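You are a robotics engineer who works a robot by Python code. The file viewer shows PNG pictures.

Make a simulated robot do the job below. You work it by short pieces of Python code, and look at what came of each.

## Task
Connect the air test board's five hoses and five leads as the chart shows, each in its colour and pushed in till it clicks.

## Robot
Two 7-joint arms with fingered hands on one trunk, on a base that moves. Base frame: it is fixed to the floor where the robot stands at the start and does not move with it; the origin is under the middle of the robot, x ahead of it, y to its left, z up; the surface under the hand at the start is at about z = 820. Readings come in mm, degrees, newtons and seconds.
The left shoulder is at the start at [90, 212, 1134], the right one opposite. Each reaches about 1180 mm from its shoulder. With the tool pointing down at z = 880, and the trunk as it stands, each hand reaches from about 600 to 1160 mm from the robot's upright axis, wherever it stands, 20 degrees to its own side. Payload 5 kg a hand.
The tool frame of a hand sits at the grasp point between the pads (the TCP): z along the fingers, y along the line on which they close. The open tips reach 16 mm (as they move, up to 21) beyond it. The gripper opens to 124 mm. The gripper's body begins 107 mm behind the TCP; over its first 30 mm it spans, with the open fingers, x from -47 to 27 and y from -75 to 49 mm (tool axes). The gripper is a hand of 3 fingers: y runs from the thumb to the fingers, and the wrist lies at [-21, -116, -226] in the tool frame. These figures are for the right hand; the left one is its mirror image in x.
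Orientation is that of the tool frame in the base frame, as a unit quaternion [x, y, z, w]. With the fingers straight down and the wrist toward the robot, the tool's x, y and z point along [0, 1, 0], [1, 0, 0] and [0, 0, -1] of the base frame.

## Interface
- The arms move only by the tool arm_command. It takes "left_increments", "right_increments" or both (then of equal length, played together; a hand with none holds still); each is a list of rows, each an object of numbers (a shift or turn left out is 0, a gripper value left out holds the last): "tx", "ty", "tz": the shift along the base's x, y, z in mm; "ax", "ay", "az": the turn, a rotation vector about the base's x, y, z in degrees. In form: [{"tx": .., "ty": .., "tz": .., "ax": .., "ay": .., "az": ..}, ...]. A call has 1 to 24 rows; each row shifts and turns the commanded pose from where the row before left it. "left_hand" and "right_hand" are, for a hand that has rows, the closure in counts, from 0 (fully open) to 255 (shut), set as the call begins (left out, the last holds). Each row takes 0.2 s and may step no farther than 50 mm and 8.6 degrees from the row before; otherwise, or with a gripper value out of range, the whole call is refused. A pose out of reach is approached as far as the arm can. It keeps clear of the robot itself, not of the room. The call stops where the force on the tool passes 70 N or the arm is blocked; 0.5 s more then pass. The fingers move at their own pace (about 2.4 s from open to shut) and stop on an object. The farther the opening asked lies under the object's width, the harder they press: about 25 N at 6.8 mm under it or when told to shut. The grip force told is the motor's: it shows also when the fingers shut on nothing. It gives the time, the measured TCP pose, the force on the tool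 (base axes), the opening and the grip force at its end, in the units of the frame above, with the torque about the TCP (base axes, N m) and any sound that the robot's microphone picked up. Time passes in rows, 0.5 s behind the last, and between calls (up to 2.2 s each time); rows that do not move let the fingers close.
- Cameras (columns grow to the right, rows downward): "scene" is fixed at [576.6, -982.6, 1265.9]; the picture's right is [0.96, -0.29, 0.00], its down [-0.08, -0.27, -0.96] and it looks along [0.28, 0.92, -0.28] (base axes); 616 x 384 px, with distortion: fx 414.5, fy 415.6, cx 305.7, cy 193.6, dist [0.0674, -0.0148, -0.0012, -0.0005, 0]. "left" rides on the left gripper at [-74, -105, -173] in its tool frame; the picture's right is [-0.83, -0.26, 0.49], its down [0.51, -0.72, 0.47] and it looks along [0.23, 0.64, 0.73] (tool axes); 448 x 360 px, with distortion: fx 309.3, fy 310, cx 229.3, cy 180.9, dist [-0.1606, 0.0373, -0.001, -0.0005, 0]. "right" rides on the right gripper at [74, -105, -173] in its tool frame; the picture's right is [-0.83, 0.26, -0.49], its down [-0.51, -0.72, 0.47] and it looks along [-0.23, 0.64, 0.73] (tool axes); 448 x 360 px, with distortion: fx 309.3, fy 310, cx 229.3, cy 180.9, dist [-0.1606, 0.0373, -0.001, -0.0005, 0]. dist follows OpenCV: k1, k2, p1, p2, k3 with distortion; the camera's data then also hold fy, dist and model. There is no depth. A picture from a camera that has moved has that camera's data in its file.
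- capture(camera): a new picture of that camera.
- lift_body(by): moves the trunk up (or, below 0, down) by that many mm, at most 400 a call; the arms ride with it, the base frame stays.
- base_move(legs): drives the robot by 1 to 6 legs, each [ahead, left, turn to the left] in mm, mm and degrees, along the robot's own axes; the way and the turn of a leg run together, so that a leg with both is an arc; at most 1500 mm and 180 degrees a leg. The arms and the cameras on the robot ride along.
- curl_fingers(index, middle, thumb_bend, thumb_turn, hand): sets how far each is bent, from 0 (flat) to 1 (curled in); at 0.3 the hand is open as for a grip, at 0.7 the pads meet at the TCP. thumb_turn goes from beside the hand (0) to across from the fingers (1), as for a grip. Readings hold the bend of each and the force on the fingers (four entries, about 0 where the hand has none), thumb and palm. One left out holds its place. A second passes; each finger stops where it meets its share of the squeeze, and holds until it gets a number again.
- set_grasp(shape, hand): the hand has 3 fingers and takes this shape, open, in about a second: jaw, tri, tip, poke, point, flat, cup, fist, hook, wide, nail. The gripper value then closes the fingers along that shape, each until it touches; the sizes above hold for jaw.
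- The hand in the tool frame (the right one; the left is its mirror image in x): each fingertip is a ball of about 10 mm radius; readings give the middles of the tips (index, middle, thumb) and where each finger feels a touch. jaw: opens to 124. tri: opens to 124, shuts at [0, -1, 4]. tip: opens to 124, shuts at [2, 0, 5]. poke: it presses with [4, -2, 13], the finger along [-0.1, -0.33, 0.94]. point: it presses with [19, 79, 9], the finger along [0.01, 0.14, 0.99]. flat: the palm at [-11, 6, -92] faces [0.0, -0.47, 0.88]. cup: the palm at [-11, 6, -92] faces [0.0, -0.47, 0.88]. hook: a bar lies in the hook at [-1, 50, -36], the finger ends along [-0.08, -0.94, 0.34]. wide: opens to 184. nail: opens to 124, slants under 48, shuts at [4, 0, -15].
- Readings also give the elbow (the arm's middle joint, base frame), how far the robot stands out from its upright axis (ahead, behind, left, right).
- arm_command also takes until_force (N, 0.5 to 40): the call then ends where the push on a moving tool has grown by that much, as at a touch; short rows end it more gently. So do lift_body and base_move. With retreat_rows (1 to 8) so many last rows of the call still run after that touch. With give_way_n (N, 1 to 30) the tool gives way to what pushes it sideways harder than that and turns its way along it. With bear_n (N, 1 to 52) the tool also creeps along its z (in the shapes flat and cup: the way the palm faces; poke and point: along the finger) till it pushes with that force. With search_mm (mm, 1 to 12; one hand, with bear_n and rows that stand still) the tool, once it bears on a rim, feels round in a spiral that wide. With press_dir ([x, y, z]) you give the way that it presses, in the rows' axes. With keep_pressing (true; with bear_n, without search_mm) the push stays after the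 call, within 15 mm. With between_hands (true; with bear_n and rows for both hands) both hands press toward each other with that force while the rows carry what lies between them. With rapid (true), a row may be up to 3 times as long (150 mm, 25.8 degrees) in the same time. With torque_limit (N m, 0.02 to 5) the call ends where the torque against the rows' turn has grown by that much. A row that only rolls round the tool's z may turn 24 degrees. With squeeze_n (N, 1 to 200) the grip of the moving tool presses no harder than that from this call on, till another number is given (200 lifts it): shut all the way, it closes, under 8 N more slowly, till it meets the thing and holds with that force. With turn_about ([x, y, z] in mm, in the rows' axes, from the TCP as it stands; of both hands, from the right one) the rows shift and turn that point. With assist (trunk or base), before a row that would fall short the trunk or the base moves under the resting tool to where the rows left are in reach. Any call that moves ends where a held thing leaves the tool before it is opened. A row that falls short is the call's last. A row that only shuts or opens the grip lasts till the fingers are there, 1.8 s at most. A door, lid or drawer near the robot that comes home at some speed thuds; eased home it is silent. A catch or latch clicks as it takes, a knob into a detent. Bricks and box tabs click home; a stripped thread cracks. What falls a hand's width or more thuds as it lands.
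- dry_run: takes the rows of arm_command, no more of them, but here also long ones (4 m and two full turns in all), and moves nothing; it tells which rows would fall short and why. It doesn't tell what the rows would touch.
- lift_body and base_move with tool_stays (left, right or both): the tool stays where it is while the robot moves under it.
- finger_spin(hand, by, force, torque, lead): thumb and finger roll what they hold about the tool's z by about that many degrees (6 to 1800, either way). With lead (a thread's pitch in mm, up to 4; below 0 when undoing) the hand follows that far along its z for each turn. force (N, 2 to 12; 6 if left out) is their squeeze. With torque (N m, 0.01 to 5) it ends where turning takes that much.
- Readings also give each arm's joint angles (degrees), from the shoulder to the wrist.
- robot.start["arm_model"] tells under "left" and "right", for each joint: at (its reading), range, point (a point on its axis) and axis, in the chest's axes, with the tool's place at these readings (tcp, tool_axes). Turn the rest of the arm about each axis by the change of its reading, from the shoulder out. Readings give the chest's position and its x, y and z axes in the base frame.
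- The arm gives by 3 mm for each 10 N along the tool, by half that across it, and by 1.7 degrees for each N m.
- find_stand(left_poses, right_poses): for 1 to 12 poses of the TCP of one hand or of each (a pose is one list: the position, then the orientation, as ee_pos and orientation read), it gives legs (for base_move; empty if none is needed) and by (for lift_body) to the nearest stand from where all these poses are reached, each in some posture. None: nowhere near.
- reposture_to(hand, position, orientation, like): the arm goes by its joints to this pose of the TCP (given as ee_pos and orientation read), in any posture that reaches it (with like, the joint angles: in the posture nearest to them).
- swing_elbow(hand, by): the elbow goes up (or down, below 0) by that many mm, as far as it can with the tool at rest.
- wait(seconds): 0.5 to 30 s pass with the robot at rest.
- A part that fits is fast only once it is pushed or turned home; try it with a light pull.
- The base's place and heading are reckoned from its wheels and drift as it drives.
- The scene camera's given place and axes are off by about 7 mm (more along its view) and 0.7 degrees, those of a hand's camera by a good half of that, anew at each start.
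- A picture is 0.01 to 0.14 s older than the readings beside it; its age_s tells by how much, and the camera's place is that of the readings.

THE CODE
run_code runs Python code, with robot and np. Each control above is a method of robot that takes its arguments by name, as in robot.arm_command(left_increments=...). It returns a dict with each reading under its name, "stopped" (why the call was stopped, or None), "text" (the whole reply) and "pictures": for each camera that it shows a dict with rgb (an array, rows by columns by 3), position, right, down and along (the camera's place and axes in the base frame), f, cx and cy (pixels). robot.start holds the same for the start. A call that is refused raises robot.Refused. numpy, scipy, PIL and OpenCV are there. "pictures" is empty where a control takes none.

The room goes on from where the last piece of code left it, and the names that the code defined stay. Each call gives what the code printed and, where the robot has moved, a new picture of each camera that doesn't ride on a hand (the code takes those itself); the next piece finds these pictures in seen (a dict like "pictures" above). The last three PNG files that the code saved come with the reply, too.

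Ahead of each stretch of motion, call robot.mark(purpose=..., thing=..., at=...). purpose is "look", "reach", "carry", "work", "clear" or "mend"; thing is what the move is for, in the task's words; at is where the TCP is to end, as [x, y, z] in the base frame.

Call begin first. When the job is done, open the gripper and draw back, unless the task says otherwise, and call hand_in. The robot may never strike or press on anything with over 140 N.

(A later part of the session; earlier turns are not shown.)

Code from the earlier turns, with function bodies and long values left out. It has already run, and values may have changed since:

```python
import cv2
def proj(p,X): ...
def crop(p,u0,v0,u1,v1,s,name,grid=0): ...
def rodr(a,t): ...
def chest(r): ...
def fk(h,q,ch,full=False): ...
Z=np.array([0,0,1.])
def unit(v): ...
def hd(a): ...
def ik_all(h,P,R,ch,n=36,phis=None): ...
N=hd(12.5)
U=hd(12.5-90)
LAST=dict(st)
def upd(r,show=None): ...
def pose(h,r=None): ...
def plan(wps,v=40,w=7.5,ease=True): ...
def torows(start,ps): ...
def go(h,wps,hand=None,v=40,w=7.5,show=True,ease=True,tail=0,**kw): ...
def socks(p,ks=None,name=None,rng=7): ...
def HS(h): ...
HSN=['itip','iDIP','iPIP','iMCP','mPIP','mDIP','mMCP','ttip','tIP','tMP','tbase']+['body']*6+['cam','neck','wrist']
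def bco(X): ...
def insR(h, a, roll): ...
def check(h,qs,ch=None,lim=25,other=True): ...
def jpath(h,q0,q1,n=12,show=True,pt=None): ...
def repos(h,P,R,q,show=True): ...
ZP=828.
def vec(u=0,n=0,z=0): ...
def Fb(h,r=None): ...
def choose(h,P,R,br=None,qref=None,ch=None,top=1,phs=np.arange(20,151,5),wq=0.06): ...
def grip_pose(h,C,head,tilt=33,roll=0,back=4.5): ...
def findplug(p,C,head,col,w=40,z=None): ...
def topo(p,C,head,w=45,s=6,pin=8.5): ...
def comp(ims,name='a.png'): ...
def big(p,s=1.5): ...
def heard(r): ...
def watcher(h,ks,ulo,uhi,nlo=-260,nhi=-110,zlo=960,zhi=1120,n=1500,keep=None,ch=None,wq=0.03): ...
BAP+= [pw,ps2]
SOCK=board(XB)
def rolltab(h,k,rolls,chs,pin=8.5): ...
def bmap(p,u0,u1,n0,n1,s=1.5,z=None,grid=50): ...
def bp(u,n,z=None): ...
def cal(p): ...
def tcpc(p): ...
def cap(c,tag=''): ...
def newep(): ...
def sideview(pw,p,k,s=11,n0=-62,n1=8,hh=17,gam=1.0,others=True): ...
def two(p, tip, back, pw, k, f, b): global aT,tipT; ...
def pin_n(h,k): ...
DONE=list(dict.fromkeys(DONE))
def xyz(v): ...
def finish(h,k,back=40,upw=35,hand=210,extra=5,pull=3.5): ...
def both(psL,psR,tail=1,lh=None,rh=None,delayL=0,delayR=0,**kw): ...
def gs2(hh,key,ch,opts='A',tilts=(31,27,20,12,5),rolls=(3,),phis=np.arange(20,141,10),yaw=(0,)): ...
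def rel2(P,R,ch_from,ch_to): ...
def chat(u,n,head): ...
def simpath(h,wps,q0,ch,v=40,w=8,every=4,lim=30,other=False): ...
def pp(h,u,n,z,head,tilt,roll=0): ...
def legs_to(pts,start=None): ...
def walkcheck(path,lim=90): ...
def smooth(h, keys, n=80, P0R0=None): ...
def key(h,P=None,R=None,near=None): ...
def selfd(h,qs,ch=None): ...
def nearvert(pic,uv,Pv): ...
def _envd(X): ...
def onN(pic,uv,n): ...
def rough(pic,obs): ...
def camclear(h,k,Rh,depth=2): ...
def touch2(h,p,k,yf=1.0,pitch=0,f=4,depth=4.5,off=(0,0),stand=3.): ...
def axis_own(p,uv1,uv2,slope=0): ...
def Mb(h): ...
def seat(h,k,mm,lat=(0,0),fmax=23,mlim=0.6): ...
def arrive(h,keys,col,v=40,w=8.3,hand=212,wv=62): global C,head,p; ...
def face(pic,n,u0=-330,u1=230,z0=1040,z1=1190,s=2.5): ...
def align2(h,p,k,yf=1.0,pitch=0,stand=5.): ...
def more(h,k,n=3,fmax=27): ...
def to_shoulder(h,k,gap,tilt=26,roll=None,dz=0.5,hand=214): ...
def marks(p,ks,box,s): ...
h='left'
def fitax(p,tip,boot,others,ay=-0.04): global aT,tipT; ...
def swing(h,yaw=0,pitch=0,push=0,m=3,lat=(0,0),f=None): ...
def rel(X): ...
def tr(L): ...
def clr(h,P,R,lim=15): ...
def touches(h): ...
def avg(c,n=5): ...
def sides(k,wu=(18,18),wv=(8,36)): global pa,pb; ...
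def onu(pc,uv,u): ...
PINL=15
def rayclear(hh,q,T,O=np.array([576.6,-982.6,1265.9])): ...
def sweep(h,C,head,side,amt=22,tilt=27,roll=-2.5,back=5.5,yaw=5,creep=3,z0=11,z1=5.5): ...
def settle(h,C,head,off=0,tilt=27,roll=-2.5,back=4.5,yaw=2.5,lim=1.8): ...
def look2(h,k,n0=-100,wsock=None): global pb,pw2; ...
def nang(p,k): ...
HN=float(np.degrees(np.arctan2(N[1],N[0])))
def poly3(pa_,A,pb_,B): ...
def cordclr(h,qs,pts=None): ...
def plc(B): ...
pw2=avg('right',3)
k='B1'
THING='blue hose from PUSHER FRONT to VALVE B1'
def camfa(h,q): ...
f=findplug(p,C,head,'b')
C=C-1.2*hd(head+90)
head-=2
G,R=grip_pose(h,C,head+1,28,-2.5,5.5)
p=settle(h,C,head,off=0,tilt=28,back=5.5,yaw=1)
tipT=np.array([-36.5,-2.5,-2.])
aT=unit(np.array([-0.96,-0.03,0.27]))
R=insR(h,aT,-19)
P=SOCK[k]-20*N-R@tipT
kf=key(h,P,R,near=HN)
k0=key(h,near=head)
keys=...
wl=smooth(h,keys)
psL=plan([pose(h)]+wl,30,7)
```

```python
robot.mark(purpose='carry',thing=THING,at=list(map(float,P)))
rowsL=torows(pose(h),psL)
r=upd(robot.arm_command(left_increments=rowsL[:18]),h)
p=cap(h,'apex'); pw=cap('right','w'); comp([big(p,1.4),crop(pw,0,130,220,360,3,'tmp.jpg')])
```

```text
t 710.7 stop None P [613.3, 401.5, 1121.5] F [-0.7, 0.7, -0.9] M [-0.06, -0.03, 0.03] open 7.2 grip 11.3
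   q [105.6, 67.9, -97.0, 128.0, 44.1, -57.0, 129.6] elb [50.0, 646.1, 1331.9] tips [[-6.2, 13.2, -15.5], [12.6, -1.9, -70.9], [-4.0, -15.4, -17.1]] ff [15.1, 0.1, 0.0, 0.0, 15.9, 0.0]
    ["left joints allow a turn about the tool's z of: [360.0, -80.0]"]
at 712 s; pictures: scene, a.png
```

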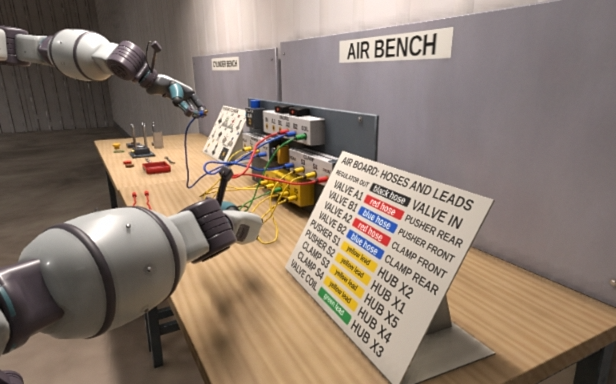

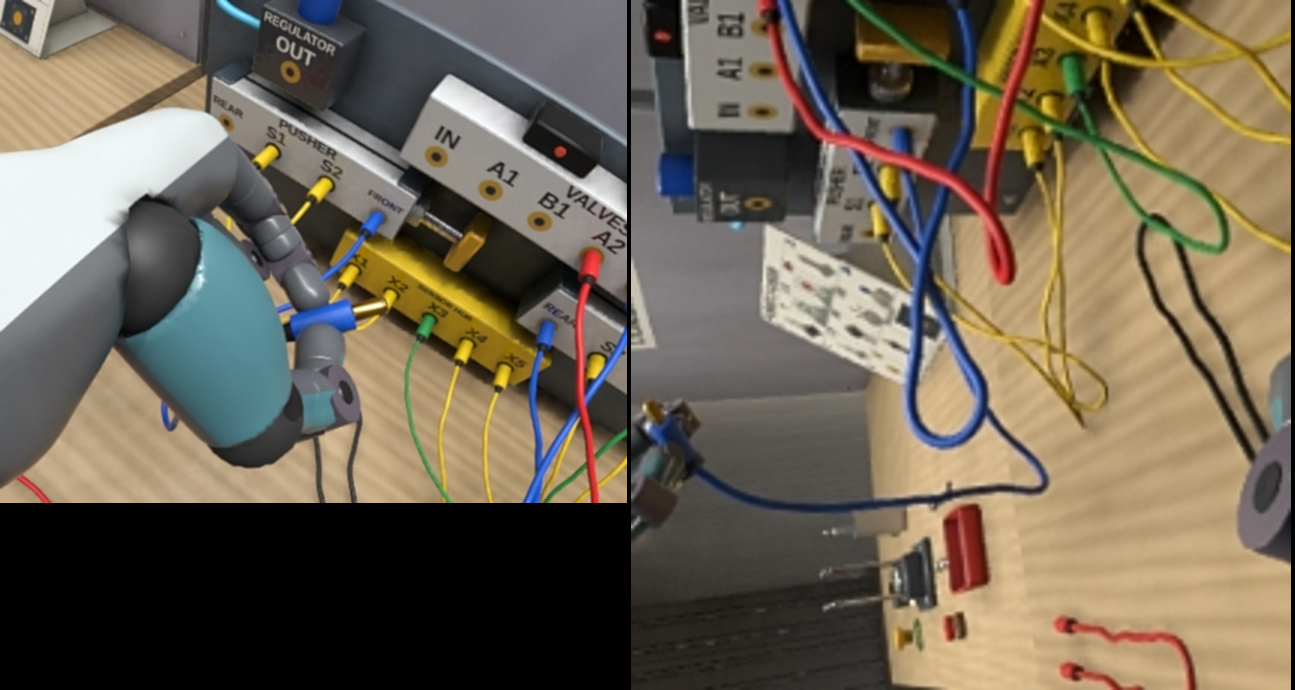

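```python
print(list(socks(p,['OUT','PR','IN','A1','B1'],rng=4))); BAP.append(p) if len(p['so'])>2 else None
r=upd(robot.arm_command(left_increments=rowsL[18:]+[{'tx':0.}]*2),h)
look2(h,k,wsock=['IN','OUT','A1'])
```

```text
['OUT', 'PR', 'IN', 'A1', 'B1']
t 716.6 stop None P [805.3, 343.2, 1069.7] F [0.0, 0.0, -0.6] M [0.03, -0.03, -0.02] open 6.2 grip 11.5
   q [105.4, 26.7, -92.9, 85.6, 68.6, -94.4, 150.1] elb [362.5, 506.3, 1331.1] tips [[-6.4, 13.0, -13.9], [12.4, -2.2, -72.1], [-5.7, -14.7, -15.8]] ff [10.1, 0.0, 0.1, 0.1, 9.6, 0.1]
    ["left joints allow a turn about the tool's z of: [360.0, -40.0]"]
watcher ['OUT'] [-0.1  0.6 -0.1  0.1  0.   0. ]
socks [] [0. 0. 0. 0. 0. 0.]
err u,n,z [ -0.7 -20.7   0.3] axis [0.   1.   0.01] tip px [[276.9 214.2]]
contacts [[-7.8, -54.7, -2.1], [3.4, -54.5, 4.0]] [ -2.2 -54.6   1. ]
at 718 s; pictures: scene, a.png, b.png
```

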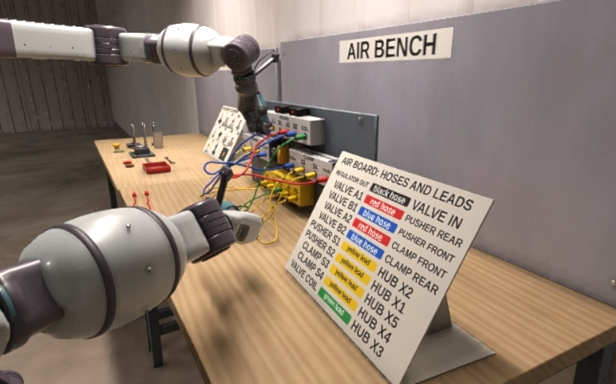

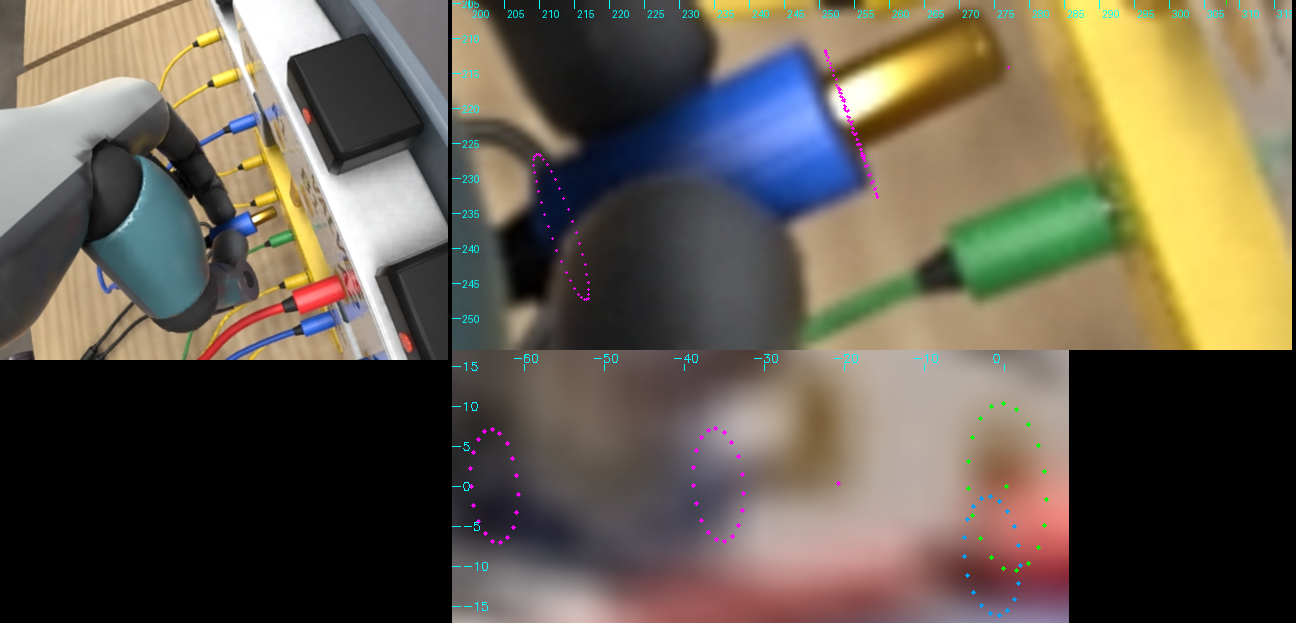

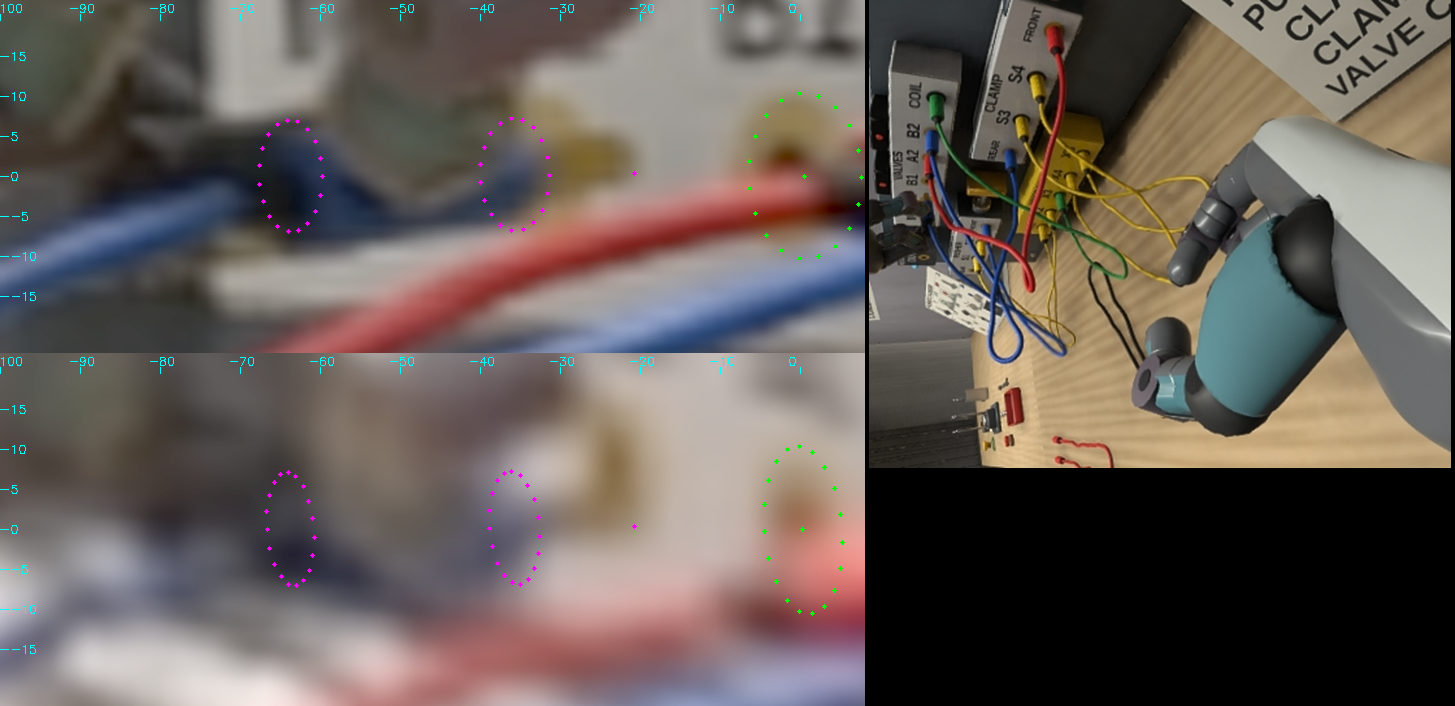

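```python
two(p,(276,211),(208,243),pw2,k,(-21,1.5),(-68,-2))
def ringview(p,k,box,s=8,ks=None):
    im=marks(p,ks or [k],box,s)
    for k_ in ks or [k]:
        for a_ in np.linspace(0,6.28,30):
            u,v=proj(cal(p),[SOCK[k_]+10.3*(np.cos(a_)*U+np.sin(a_)*Z)])[0]; cv2.circle(im,(int((u-box[0]+.5)*s),int((v-box[1]+.5)*s)),1,(0,255,0),-1)
    return im
comp([ringview(p,k,(255,70,345,230),5,['B1','A1','IN'])])
```

```text
tipT [-37.1  -1.1  -3.6] aT [-0.982  0.031  0.185] axis [-0.085  0.994  0.069] err [ -2.6 -20.6   1.4]
at 718 s; pictures: a.png
```

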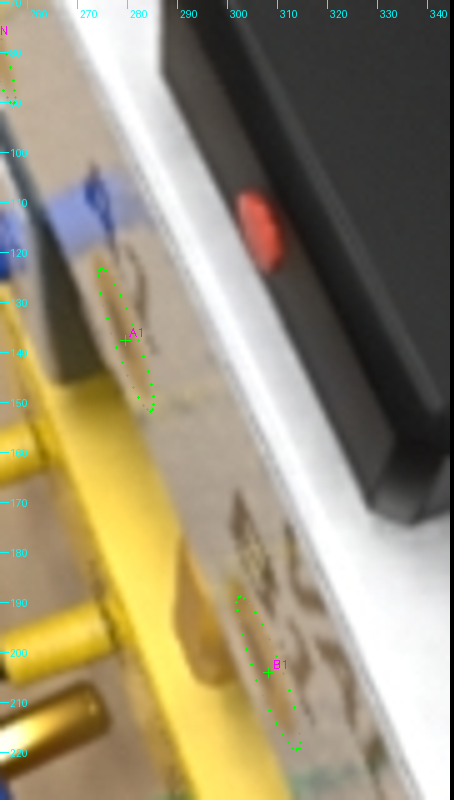

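```python
p['so']={'B1':np.array([307.1,201.6])}
def frontmost(h,k,pitch=0,yf=1):
    P,R=pose(h); a=(R@aT)@np.c_[U,N,Z]; R2=rodr(U,np.radians(-pitch))@rodr(Z,np.arctan2(a[0],a[1])*yf)@R; P2=SOCK[k]+(PINL+4)*N-R2@tipT
    X,r_=HS(h); B=bco(P2+X@R2.T); return [(n_,b.round().tolist(),int(b[1]+rr)) for n_,b,rr in zip(HSN,B,r_) if b[1]+rr>-22]
print(frontmost(h,k,0,.8))
r=touch2(h,p,k,0.8,0,f=4.5,depth=10)
p=cap(h,'touch'); print(r['left_opening'],r['left_fingertips'],r['left_joint angles']); pw2=avg('right',3)
comp([crop(p,198,190,308,260,6,'tmp.jpg',5),sideview(pw2,p,k,s=8,n0=-70,gam=.6,others=False,hh=22)])
```

```text
[('itip', [-4.0, -13.0, 1079.0], -4), ('iDIP', [-27.0, -13.0, 1079.0], -3), ('iPIP', [-55.0, -16.0, 1095.0], -4), ('iMCP', [-51.0, -28.0, 1144.0], -13), ('ttip', [22.0, -18.0, 1090.0], -7), ('tIP', [41.0, -21.0, 1104.0], -9), ('tMP', [41.0, -33.0, 1142.0], -18), ('tbase', [17.0, -43.0, 1173.0], -18), ('body', [28.0, -35.0, 1203.0], -20), ('body', [-14.0, -34.0, 1189.0], -18), ('body', [-60.0, -32.0, 1173.0], -16), ('cam', [51.0, 8.0, 1279.0], 36)]
touch stopped in row 13 (l [-5.   6.4 -1.6] [-4.3  1.7 -2.7] grip 23.7 []
5.1 [[-13.5, 13.0, -13.2], [12.7, -2.6, -71.1], [-2.9, -13.8, -15.9]] [105.0, 25.2, -92.4, 80.7, 68.0, -92.2, 143.8]
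at 722 s; pictures: scene, a.png
```

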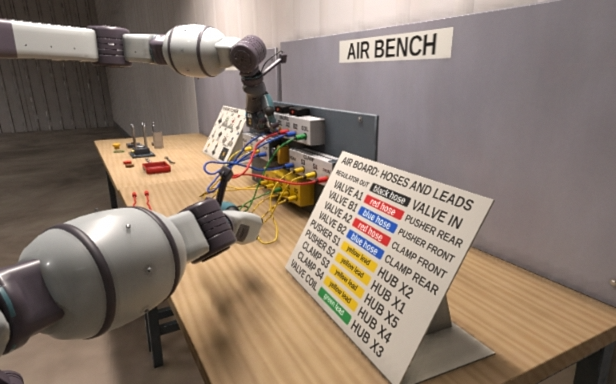

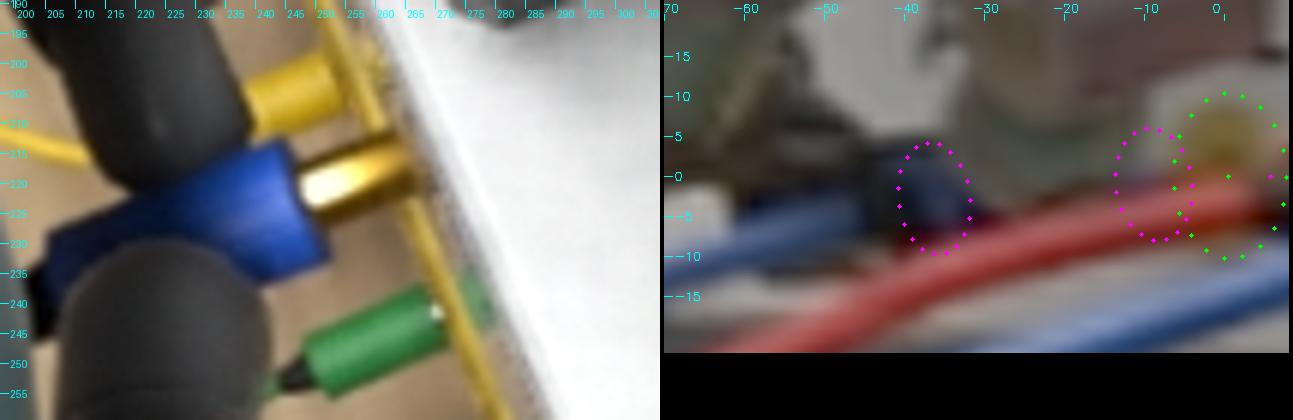

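```python
nang(p,k)
r=swing(h,yaw=4,push=5,m=4,lat=(-0.3,0.3)); print(r['left_fingertips'])
p=cap(h,'touch'); pw2=avg('right',3); nang(p,k)
comp([crop(p,198,190,308,260,6,'tmp.jpg',5),sideview(pw2,p,k,s=8,n0=-70,gam=.6,others=False,hh=22)])
```

```text
N in picture 22.9 [267.8 217. ] [216.6 238.5]
swing [-1.5 10.2  1.7] [-0.2 -9.7 -1.1] [ 0.15 -0.02  0.02] grip 25.1 open 6.3 [] None
[[-5.6, 13.6, -14.2], [12.7, -2.6, -71.1], [-3.1, -14.7, -16.4]]
N in picture 19.4 [264.4 218.9] [212.7 237. ]
at 723 s; pictures: scene, a.png
```

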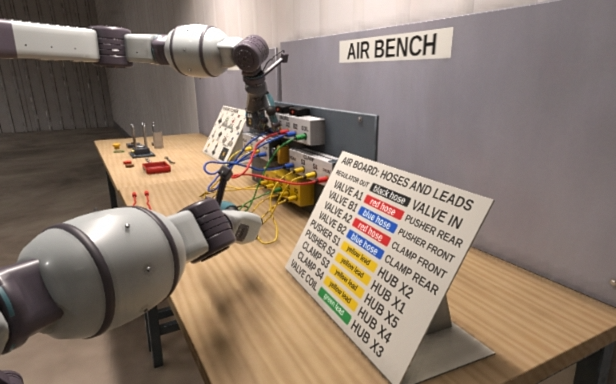

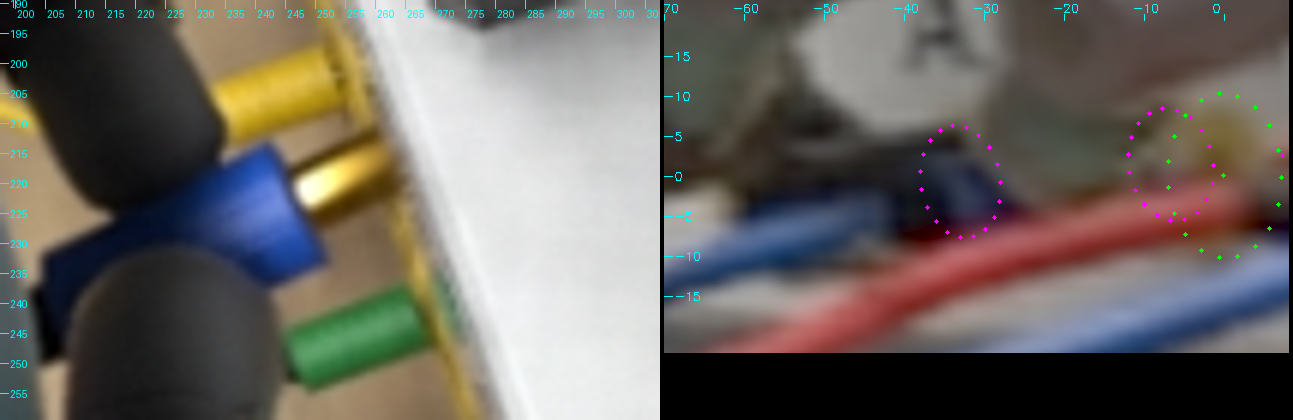

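```python
r=upd(robot.arm_command(left_increments=[vec(-0.9,0.5,0.9)]*2+[vec(0,1.2,0)]*2+[{'tx':0.}])); print(pin_n(h,k),Fb(h),Mb(h),r['left_opening'],heard(r),r['left_fingertips'])
p=cap(h,'touch'); pw2=avg('right',3); nang(p,k)
comp([crop(p,198,190,308,260,6,'tmp.jpg',5),sideview(pw2,p,k,s=8,n0=-70,gam=.6,others=False,hh=22)])
```

```text
[ -0.4 -24.4   5.8] [-0.3 -7.6 -1.3] [ 0.06 -0.02 -0.04] 6.3 [] [[-5.6, 13.6, -14.2], [12.7, -2.6, -71.1], [-3.1, -14.7, -16.4]]
N in picture 19.4 [262.  220.7] [210.4 238.9]
at 724 s; pictures: scene, a.png
```

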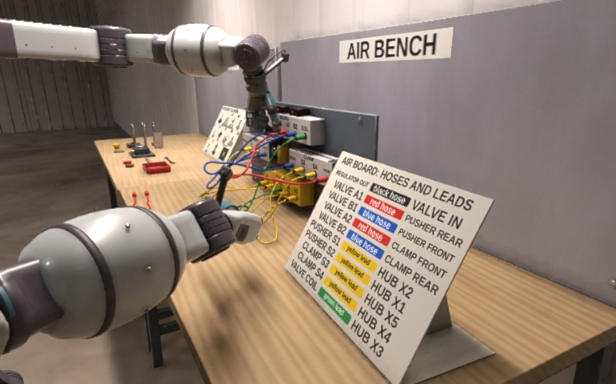

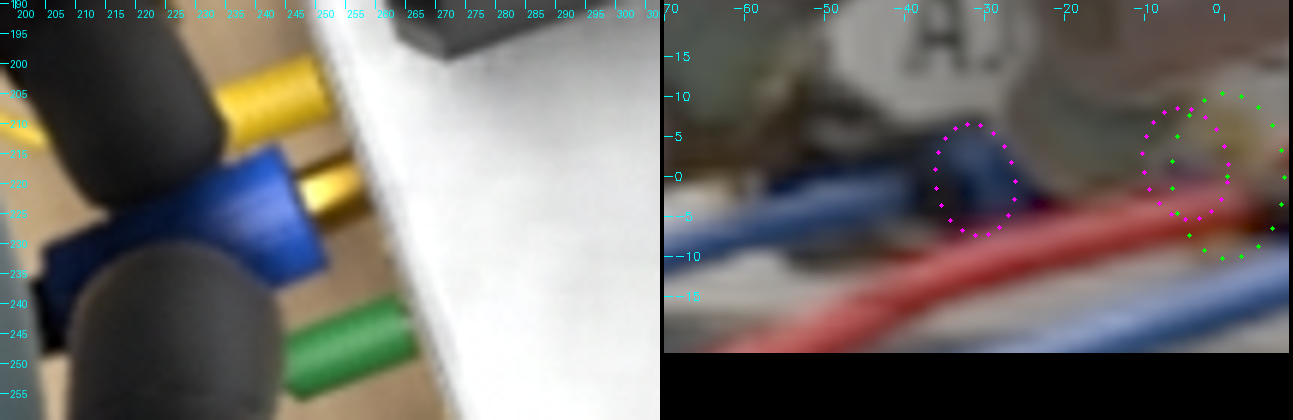

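```python
ok=seat(h,k,4.5,lat=(-1.0,0)); print(ok,LAST['left_opening'],LAST['left_fingertips'])
p=cap(h,'seat'); pw2=avg('right',3); comp([crop(p,198,190,308,260,6,'tmp.jpg',5),sideview(pw2,p,k,s=8,n0=-70,gam=.6,others=False,hh=22)]); P,R=tcpc(p); T_=touches(h); print([rel(P+R@t) for t in T_],rel(P+R@np.mean(T_,0)))
```

```text
seat [-1.5 15.1  3.7] [  0.8 -11.4  -2.8] [ 0.09  0.01 -0.01] grip 24.8 [] None
seat [-2.2 17.9  2.5] [ -2.5 -11.6   1.9] [ 0.14 -0.02  0.01] grip 24.3 [] None
False 6.5 [[-5.6, 13.6, -14.2], [12.7, -2.6, -71.1], [-2.9, -14.5, -16.8]]
[array([ -6.3, -18. ,  -3.5]), array([  5.5, -18.3,   1.5])] [ -0.4 -18.1  -1. ]
at 726 s; pictures: scene, a.png
```

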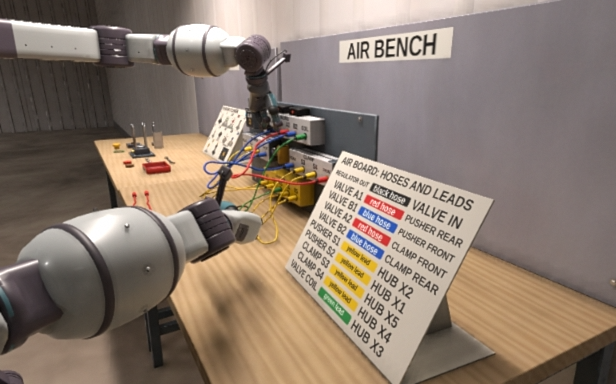

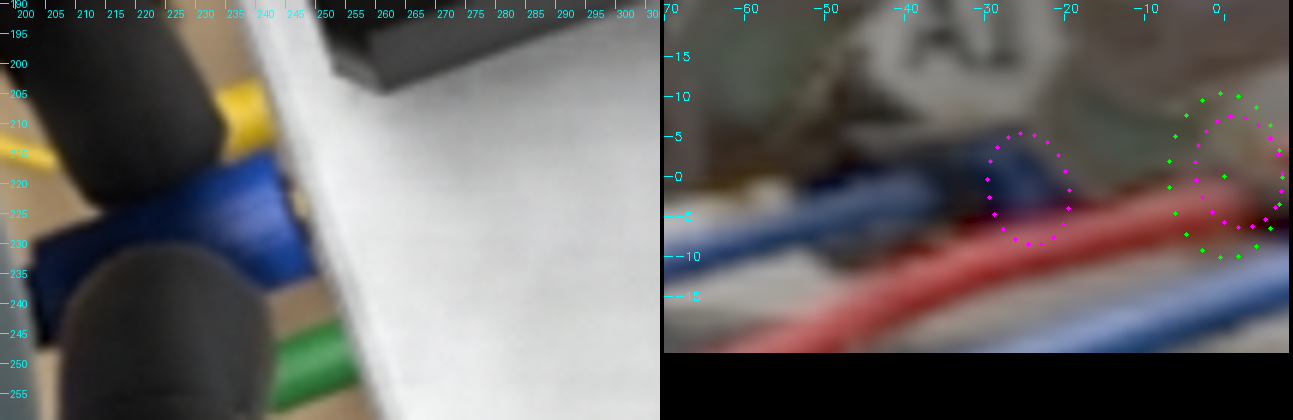

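```python
ok=more(h,k,2,22); print(ok)
p=cap(h,'seat'); pw2=avg('right',3); comp([crop(p,198,190,308,260,6,'tmp.jpg',5),sideview(pw2,p,k,s=8,n0=-70,gam=.6,others=False,hh=22)]); P,R=tcpc(p); T_=touches(h); print([rel(P+R@t) for t in T_],LAST['left_finger forces'])
```

```text
[-2.6 20.6  2.2] [ -0.1 -13.6   0. ] [0.11 0.01 0.  ] grip 24.6 open 6.5 ['heard: snap'] None
True
[array([ -6.8, -14.1,  -3.6]), array([  5. , -15.4,   0.6])] [23.6, 0.0, 0.0, 0.0, 22.3, 0.0]
at 727 s; pictures: scene, a.png
```

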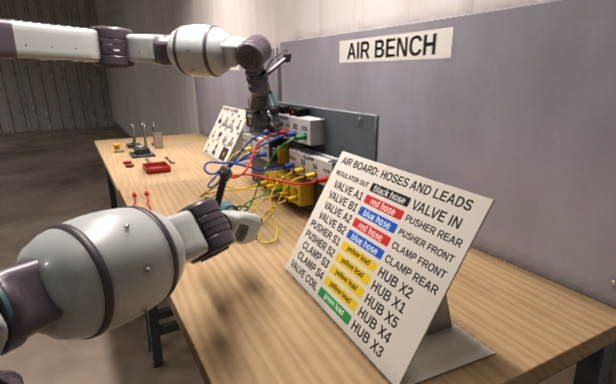

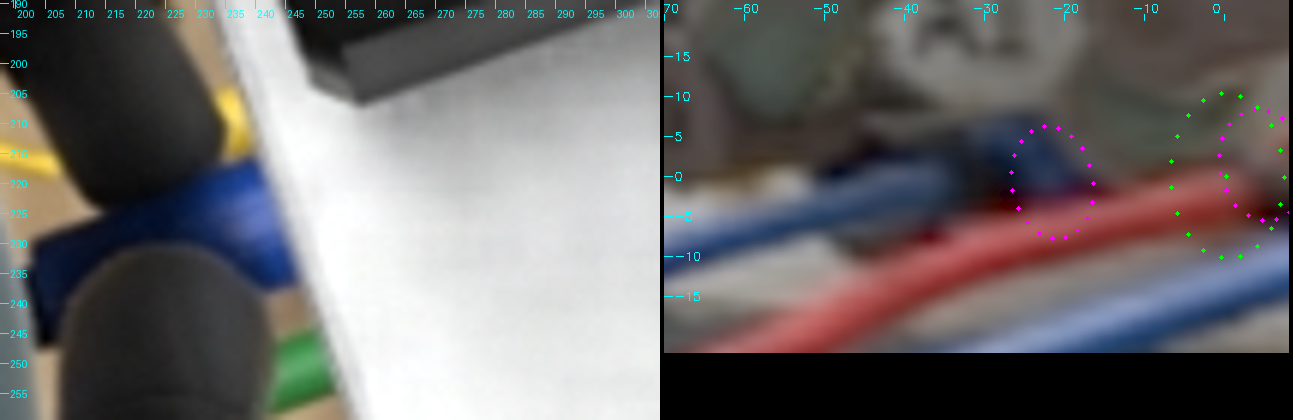

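```python
print(finish(h,k,back=40,upw=35,extra=5,pull=5)); print(DONE)
p=cap(h,'after'); pw=avg('right',3); pb=avg('scene')
comp([big(p,1.5),big(pw,1.5)]); comp([bmap(p,-450,200,-470,-50,s=1.2),bmap(pw,-450,200,-470,-50,s=1.2)],'b.png')
```

```text
pull [2.  3.2 2.2] [] 25.6
t 730.0 stop None P [790.9, 353.4, 1105.8] F [0.4, 0.5, 0.1] M [0.0, 0.03, -0.05] open 24.0 grip 0.0
   q [106.5, 28.8, -90.5, 88.0, 69.6, -97.2, 149.5] elb [346.3, 518.6, 1345.4] tips [[-4.6, 20.8, -15.2], [12.7, -3.7, -57.4], [-3.8, -21.9, -15.7]] ff [0.0, 0.0, 0.1, 0.1, 0.0, 0.0]
    ["left joints allow a turn about the tool's z of: [120.0, -30.0]"]
True
['X1', 'S2', 'X2', 'S1', 'X3', 'X4', 'X5', 'CR', 'B2', 'S3', 'S4', 'COIL', 'CF', 'A2', 'PF', 'B1']
at 730 s; pictures: scene, a.png, b.png
```

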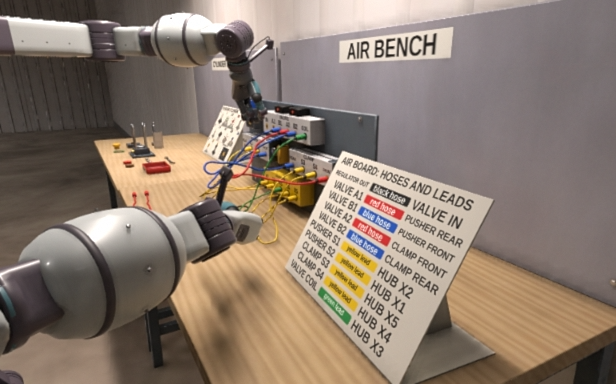

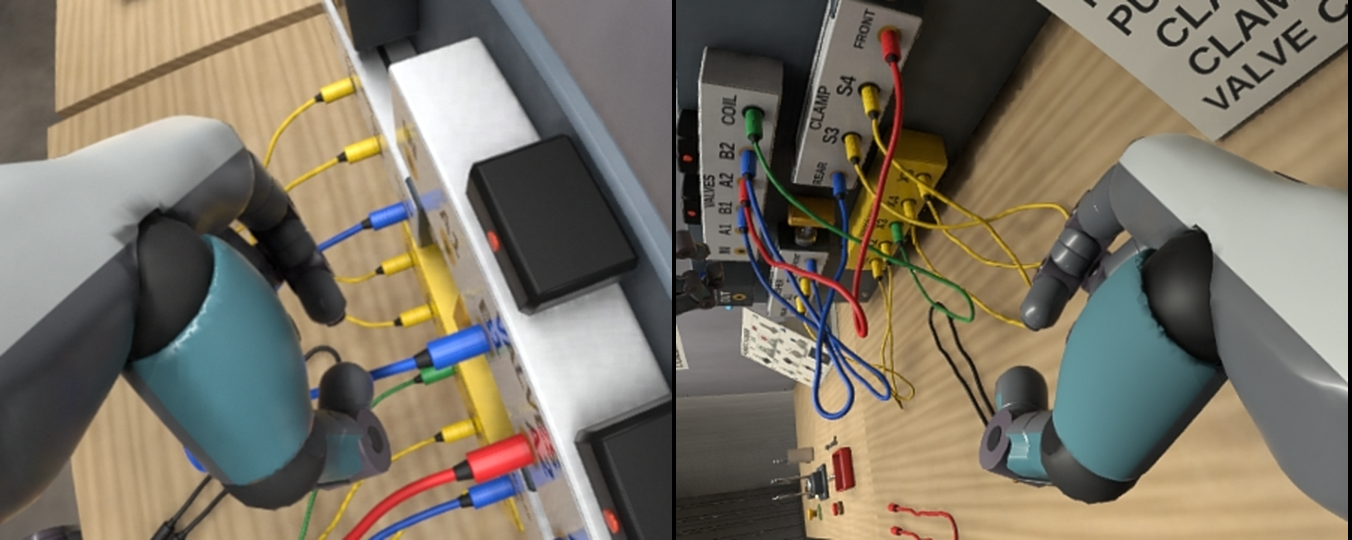

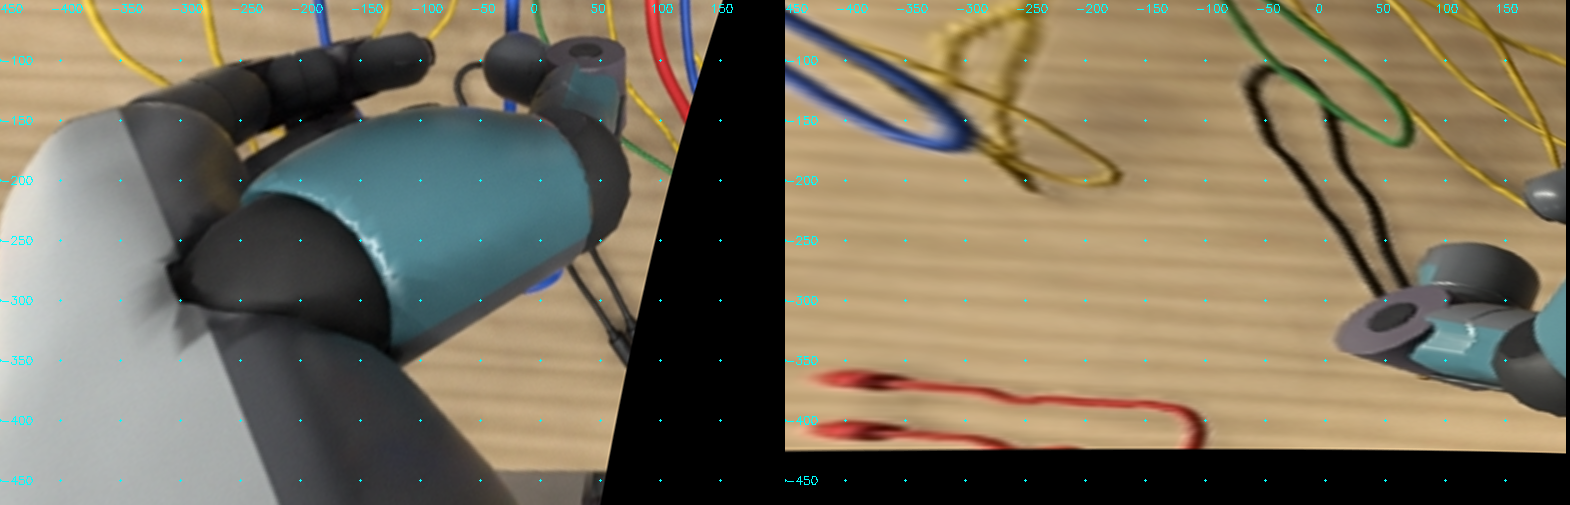

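```python
h='right'; PINL=15; tipT=np.array([36.5,-2,-2.]); aT=unit(np.array([0.96,0,0.27]))
cands=[(-500,-860,HN-8),(-560,-860,HN-8),(-560,-820,HN-15),(-620,-860,HN-8)]
chs=[chat(*c) for c in cands]
for k_,rl in [('PR',[-10,-3,5]),('A1',[-25,-18,-10])]: rolltab('right',k_,rl,chs,pin=15)
C=bp(-385,-368,ZP); head=HN+87
G,R=grip_pose('right',C,head-3,28,2.5)
for c,ch_ in zip(cands[:2],chs):
    print(c[:2]); 
    for ph,q,m,E in ik_all('right',G,R,ch_,phis=[70,90,110]):
        if q[5]<0: print('  ',ph,q.round(),round(m),bco(E)[0].round())
SA=cands[1]; chA=chs[1]
outW=watcher('left',['PR','A1'],-760,-660,nlo=-230,nhi=-130,zlo=980,zhi=1070,n=2500,ch=chA,keep=lambda B:B[:,0].max()<-520,wq=0.015)
```

```text
PR roll -10 {} 20@120 22@120 | 21@120 24@120 | 19@120 24@120 | 23@120 23@120 |
PR roll -3 {'pS1': (14, 'iDIP')} 21@110 24@120 | 24@110 24@110 | 22@110 24@120 | 26@110 26@110 |
PR roll 5 {'pS1': (10, 'mPIP'), 'cS1': (13, 'mPIP')} 23@100 28@110 | 24@100 30@110 | 24@100 30@110 | 27@110 32@110 |
A1 roll -25 {} 20@120 20@120 | 21@120 21@120 | 22@120 22@120 | 25@110 22@110 |
A1 roll -18 {'pB1': (11, 'iDIP')} 22@120 22@120 | 24@110 24@110 | 23@110 23@110 | 29@110 29@110 |
A1 roll -10 {'pB1': (6, 'iDIP'), 'cB1': (14, 'iDIP')} 25@110 25@110 | 29@110 29@110 | 28@110 28@110 | 32@110 32@110 |
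(-500, -860)
   70 [ 42.  51. -64. 125.  19. -52.  83.] 19 [  85. -746. 1053.]
   90 [ 69.  54. -97. 125.  11. -47. 106.] 19 [ 112. -657. 1152.]
   110 [  94.   47. -127.  125.    2.  -45.  132.] 19 [  92. -568. 1251.]
(-560, -860)
   70 [ 31.  54. -50. 124.  26. -48.  71.] 20 [  37. -802. 1053.]
   90 [ 60.  61. -86. 124.  17. -41.  95.] 20 [  77. -720. 1152.]
   110 [  92.   56. -123.  124.    3.  -38.  124.] 20 [  72. -629. 1251.]
13.8 P [667. 877. 941.] q [ 75.  47. -85.  84.  22.  14.  75.] m 60 c 74 cam [[-669. -193. 1027.]] dist 529 hand umin -764.0
13.9 P [702. 890. 977.] q [ 78.  46. -85.  80.  22.  20.  58.] m 62 c 99 cam [[-678. -167. 1025.]] dist 528 hand umin -768.0
14.0 P [715. 880. 958.] q [ 77.  42. -85.  73.  22.  29.  51.] m 62 c 67 cam [[-676. -153.  986.]] dist 523 hand umin -762.0
14.0 P [ 698.  881. 1036.] q [ 62.  43. -58.  84.  -5.  20.  77.] m 60 c 103 cam [[-671. -178. 1055.]] dist 527 hand umin -764.0
at 730 s; pictures: none, as the robot has not moved
```

```python
WL=outW[2]; chD=chest(LAST); k='PR'; THING='red hose to PUSHER REAR'
Pt,Rt=rel2(*pp('right',-300,-300,1150,head-15,32,2.5),chA,chD); print(bco(Pt).round())
qr=choose('right',Pt,Rt,br=-1,qref=[85,57,-85,128,30,-55,110],top=3)
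qs=jpath('right',LAST['right_joint angles'],qr,show=False); print(bco(np.array([fk('right',q,chD)[0] for q in qs])).round().tolist()); print(check('right',qs,lim=60))
LOOPS=np.array([(100,-300,1030),(100,-250,1040),(105,-200,1050),(110,-120,1070),(290,-120,960),(260,-210,930),(170,-200,1000),(-40,-230,900),(0,-150,1020),(-100,-150,950),(230,-200,850),(280,-165,830)],float)
print(cordclr('right',qs,LOOPS))
qs=jpath('left',LAST['left_joint angles'],WL[3],show=False); print(bco(np.array([fk('left',q,chA)[0] for q in qs])).round().tolist()); print(check('left',qs,ch=chA,lim=60,other=False))
```

```text
[[ 283. -253. 1135.]]
  ph 85 [ 87.  72. -72. 133.  58. -57.  89.] m 11 clear 350 elb [ 528. -562. 1293.]
  ph 90 [102.  73. -88. 133.  58. -53.  92.] m 11 clear 355 elb [ 530. -563. 1328.]
  ph 80 [ 75.  70. -58. 133.  58. -61.  86.] m 11 clear 345 elb [ 525. -558. 1258.]
[[360.0, -312.0, 971.0], [321.0, -309.0, 991.0], [289.0, -308.0, 1009.0], [264.0, -309.0, 1024.0], [245.0, -309.0, 1038.0], [232.0, -309.0, 1049.0], [226.0, -307.0, 1059.0], [225.0, -302.0, 1069.0], [229.0, -296.0, 1079.0], [237.0, -287.0, 1090.0], [250.0, -277.0, 1103.0], [265.0, -265.0, 1118.0], [283.0, -254.0, 1135.0]]
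{}
(88, 'iPIP', [260.0, -210.0, 930.0], 2)
[[-525.0, -41.0, 1107.0], [-508.0, -13.0, 1086.0], [-494.0, 13.0, 1071.0], [-485.0, 35.0, 1058.0], [-478.0, 52.0, 1048.0], [-476.0, 65.0, 1039.0], [-476.0, 72.0, 1030.0], [-479.0, 74.0, 1021.0], [-485.0, 70.0, 1011.0], [-492.0, 61.0, 1000.0], [-502.0, 47.0, 987.0], [-514.0, 27.0, 973.0], [-528.0, 2.0, 958.0]]
{}
at 730 s; pictures: none, as the robot has not moved
```

```python
outW=watcher('left',['PR','A1'],-780,-680,nlo=-300,nhi=-170,zlo=980,zhi=1070,n=2500,ch=chA,keep=lambda B:B[:,0].max()<-520 and B[:,1].max()<-40,wq=0.015)
for s in [s for s in outW if s[3][5]<-15][:4]+outW[:4]:
    qs=jpath('left',LAST['left_joint angles'],s[3],show=False); B=bco(np.array([fk('left',q,chA)[0] for q in qs])); print(s[3].round(),round(s[4]),'cam',bco(s[6])[0].round(),'tcp',B[-1].round(),'nmax',B[:,1].max().round(),'umax',B[:,0].max().round(),'zmin',B[:,2].min().round())
```

```text
14.7 P [ 676.  877. 1072.] q [ 83.  51. -85.  89.  26.  26.  30.] m 55 c 136 cam [[-690. -185. 1056.]] dist 547 hand umin -771.0
14.7 P [ 676.  877. 1072.] q [ 64.  46. -56.  89. -19.  25.  65.] m 55 c 136 cam [[-690. -185. 1056.]] dist 547 hand umin -771.0
14.8 P [ 506.  822. 1050.] q [ 46.  52. -48. 108. 138. -40. 141.] m 26 c 101 cam [[-735. -175. 1005.]] dist 585 hand umin -778.0
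14.8 P [631. 878. 960.] q [ 75.  51. -83.  89.  11.  19.  72.] m 55 c 92 cam [[-694. -223. 1027.]] dist 564 hand umin -781.0
[ 46.  52. -48. 108. 138. -40. 141.] 26 cam [-735. -175. 1005.] tcp [-528. -215. 1050.] nmax -41.0 umax -440.0 zmin 1007.0
[ 103.   52. -118.  100. -112.  -46.  123.] 29 cam [-691. -175. 1010.] tcp [-540.  -73. 1126.] nmax 122.0 umax -525.0 zmin 1107.0
[ 30.  39. -25. 107. 114. -50.  97.] 37 cam [-730. -182. 1067.] tcp [-525. -246. 1048.] nmax -41.0 umax -400.0 zmin 1011.0
[ 104.   53. -119.  104. -102.  -41.  132.] 28 cam [-682. -225. 1020.] tcp [-542.  -85. 1106.] nmax 111.0 umax -525.0 zmin 1106.0
[ 83.  51. -85.  89.  26.  26.  30.] 55 cam [-690. -185. 1056.] tcp [-535.  -35. 1072.] nmax 34.0 umax -483.0 zmin 1070.0
[ 64.  46. -56.  89. -19.  25.  65.] 55 cam [-690. -185. 1056.] tcp [-535.  -35. 1072.] nmax 74.0 umax -469.0 zmin 1072.0
[ 46.  52. -48. 108. 138. -40. 141.] 26 cam [-735. -175. 1005.] tcp [-528. -215. 1050.] nmax -41.0 umax -440.0 zmin 1007.0
[ 75.  51. -83.  89.  11.  19.  72.] 55 cam [-694. -223. 1027.] tcp [-548.  -79.  960.] nmax 43.0 umax -500.0 zmin 960.0
at 730 s; pictures: none, as the robot has not moved
```

```python
WL=[s for s in outW if s[3][5]<-15][0]
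robot.mark(purpose='reach',thing=THING,at=list(map(float,C)))
Pt,Rt=rel2(*pp('right',-300,-285,1150,head-15,32,2.5),chA,chD); qr=choose('right',Pt,Rt,br=-1,qref=[75,65,-65,128,50,-55,90],top=1)
r=repos('right',Pt,Rt,qr); print(r['stopped'])
legs,path=legs_to([SA]); wc=walkcheck(path); print(legs,wc)
```

```text
ph 80 [ 77.  69. -60. 131.  58. -61.  86.] m 13 clear 334 elb [ 534. -550. 1258.]
t 735.3 stop None P [699.4, 37.8, 1135.8] F [-0.1, -0.1, 0.4] M [0.0, -0.02, 0.02] open 22.5 grip 0.0
   q [73.7, 68.2, -56.5, 131.3, 57.9, -61.9, 85.2] elb [534.8, -548.7, 1247.4] tips [[4.6, 20.4, -14.3], [-13.5, -3.4, -57.2], [3.9, -21.1, -16.0]] ff [0.0, 0.0, 0.0, 0.0, 0.1, 0.0]
None
[[2.6, 751.7, -15.7]] {('left', 'board'): (49, 'itip', 6), ('left', 'pB1'): (62, 'tIP', 0), ('left', 'cB1'): (60, 'tIP', 0), 'body': (406, 9)}
at 735 s; pictures: scene
```

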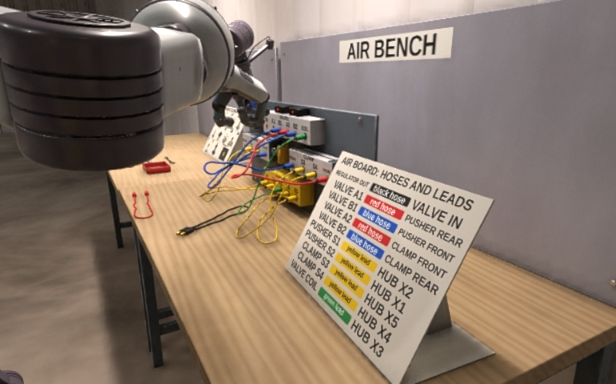

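```python
SA2=(-560,-880,HN-8); legs,path=legs_to([SA2]); wc=walkcheck(path); print(legs,wc)
r=upd(robot.base_move(legs=legs)); print(r['stopped'],r['robot x, y, heading'])
newep(); pr=avg('right',3); pl=avg('left',3)
comp([marks(pl,['OUT','PR'],(0,0,448,360),2),marks(pr,['IN','A1','OUT','PR'],(0,0,448,360),2)])
```

```text
[[-17.5, 751.6, -15.7]] {('left', 'board'): (61, 'itip', 0), ('left', 'pB1'): (63, 'tIP', 0), ('left', 'cB1'): (60, 'tIP', 0), 'body': (421, 0)}
None [-134.9, 668.3, 7.6]
at 742 s; pictures: scene, a.png
```

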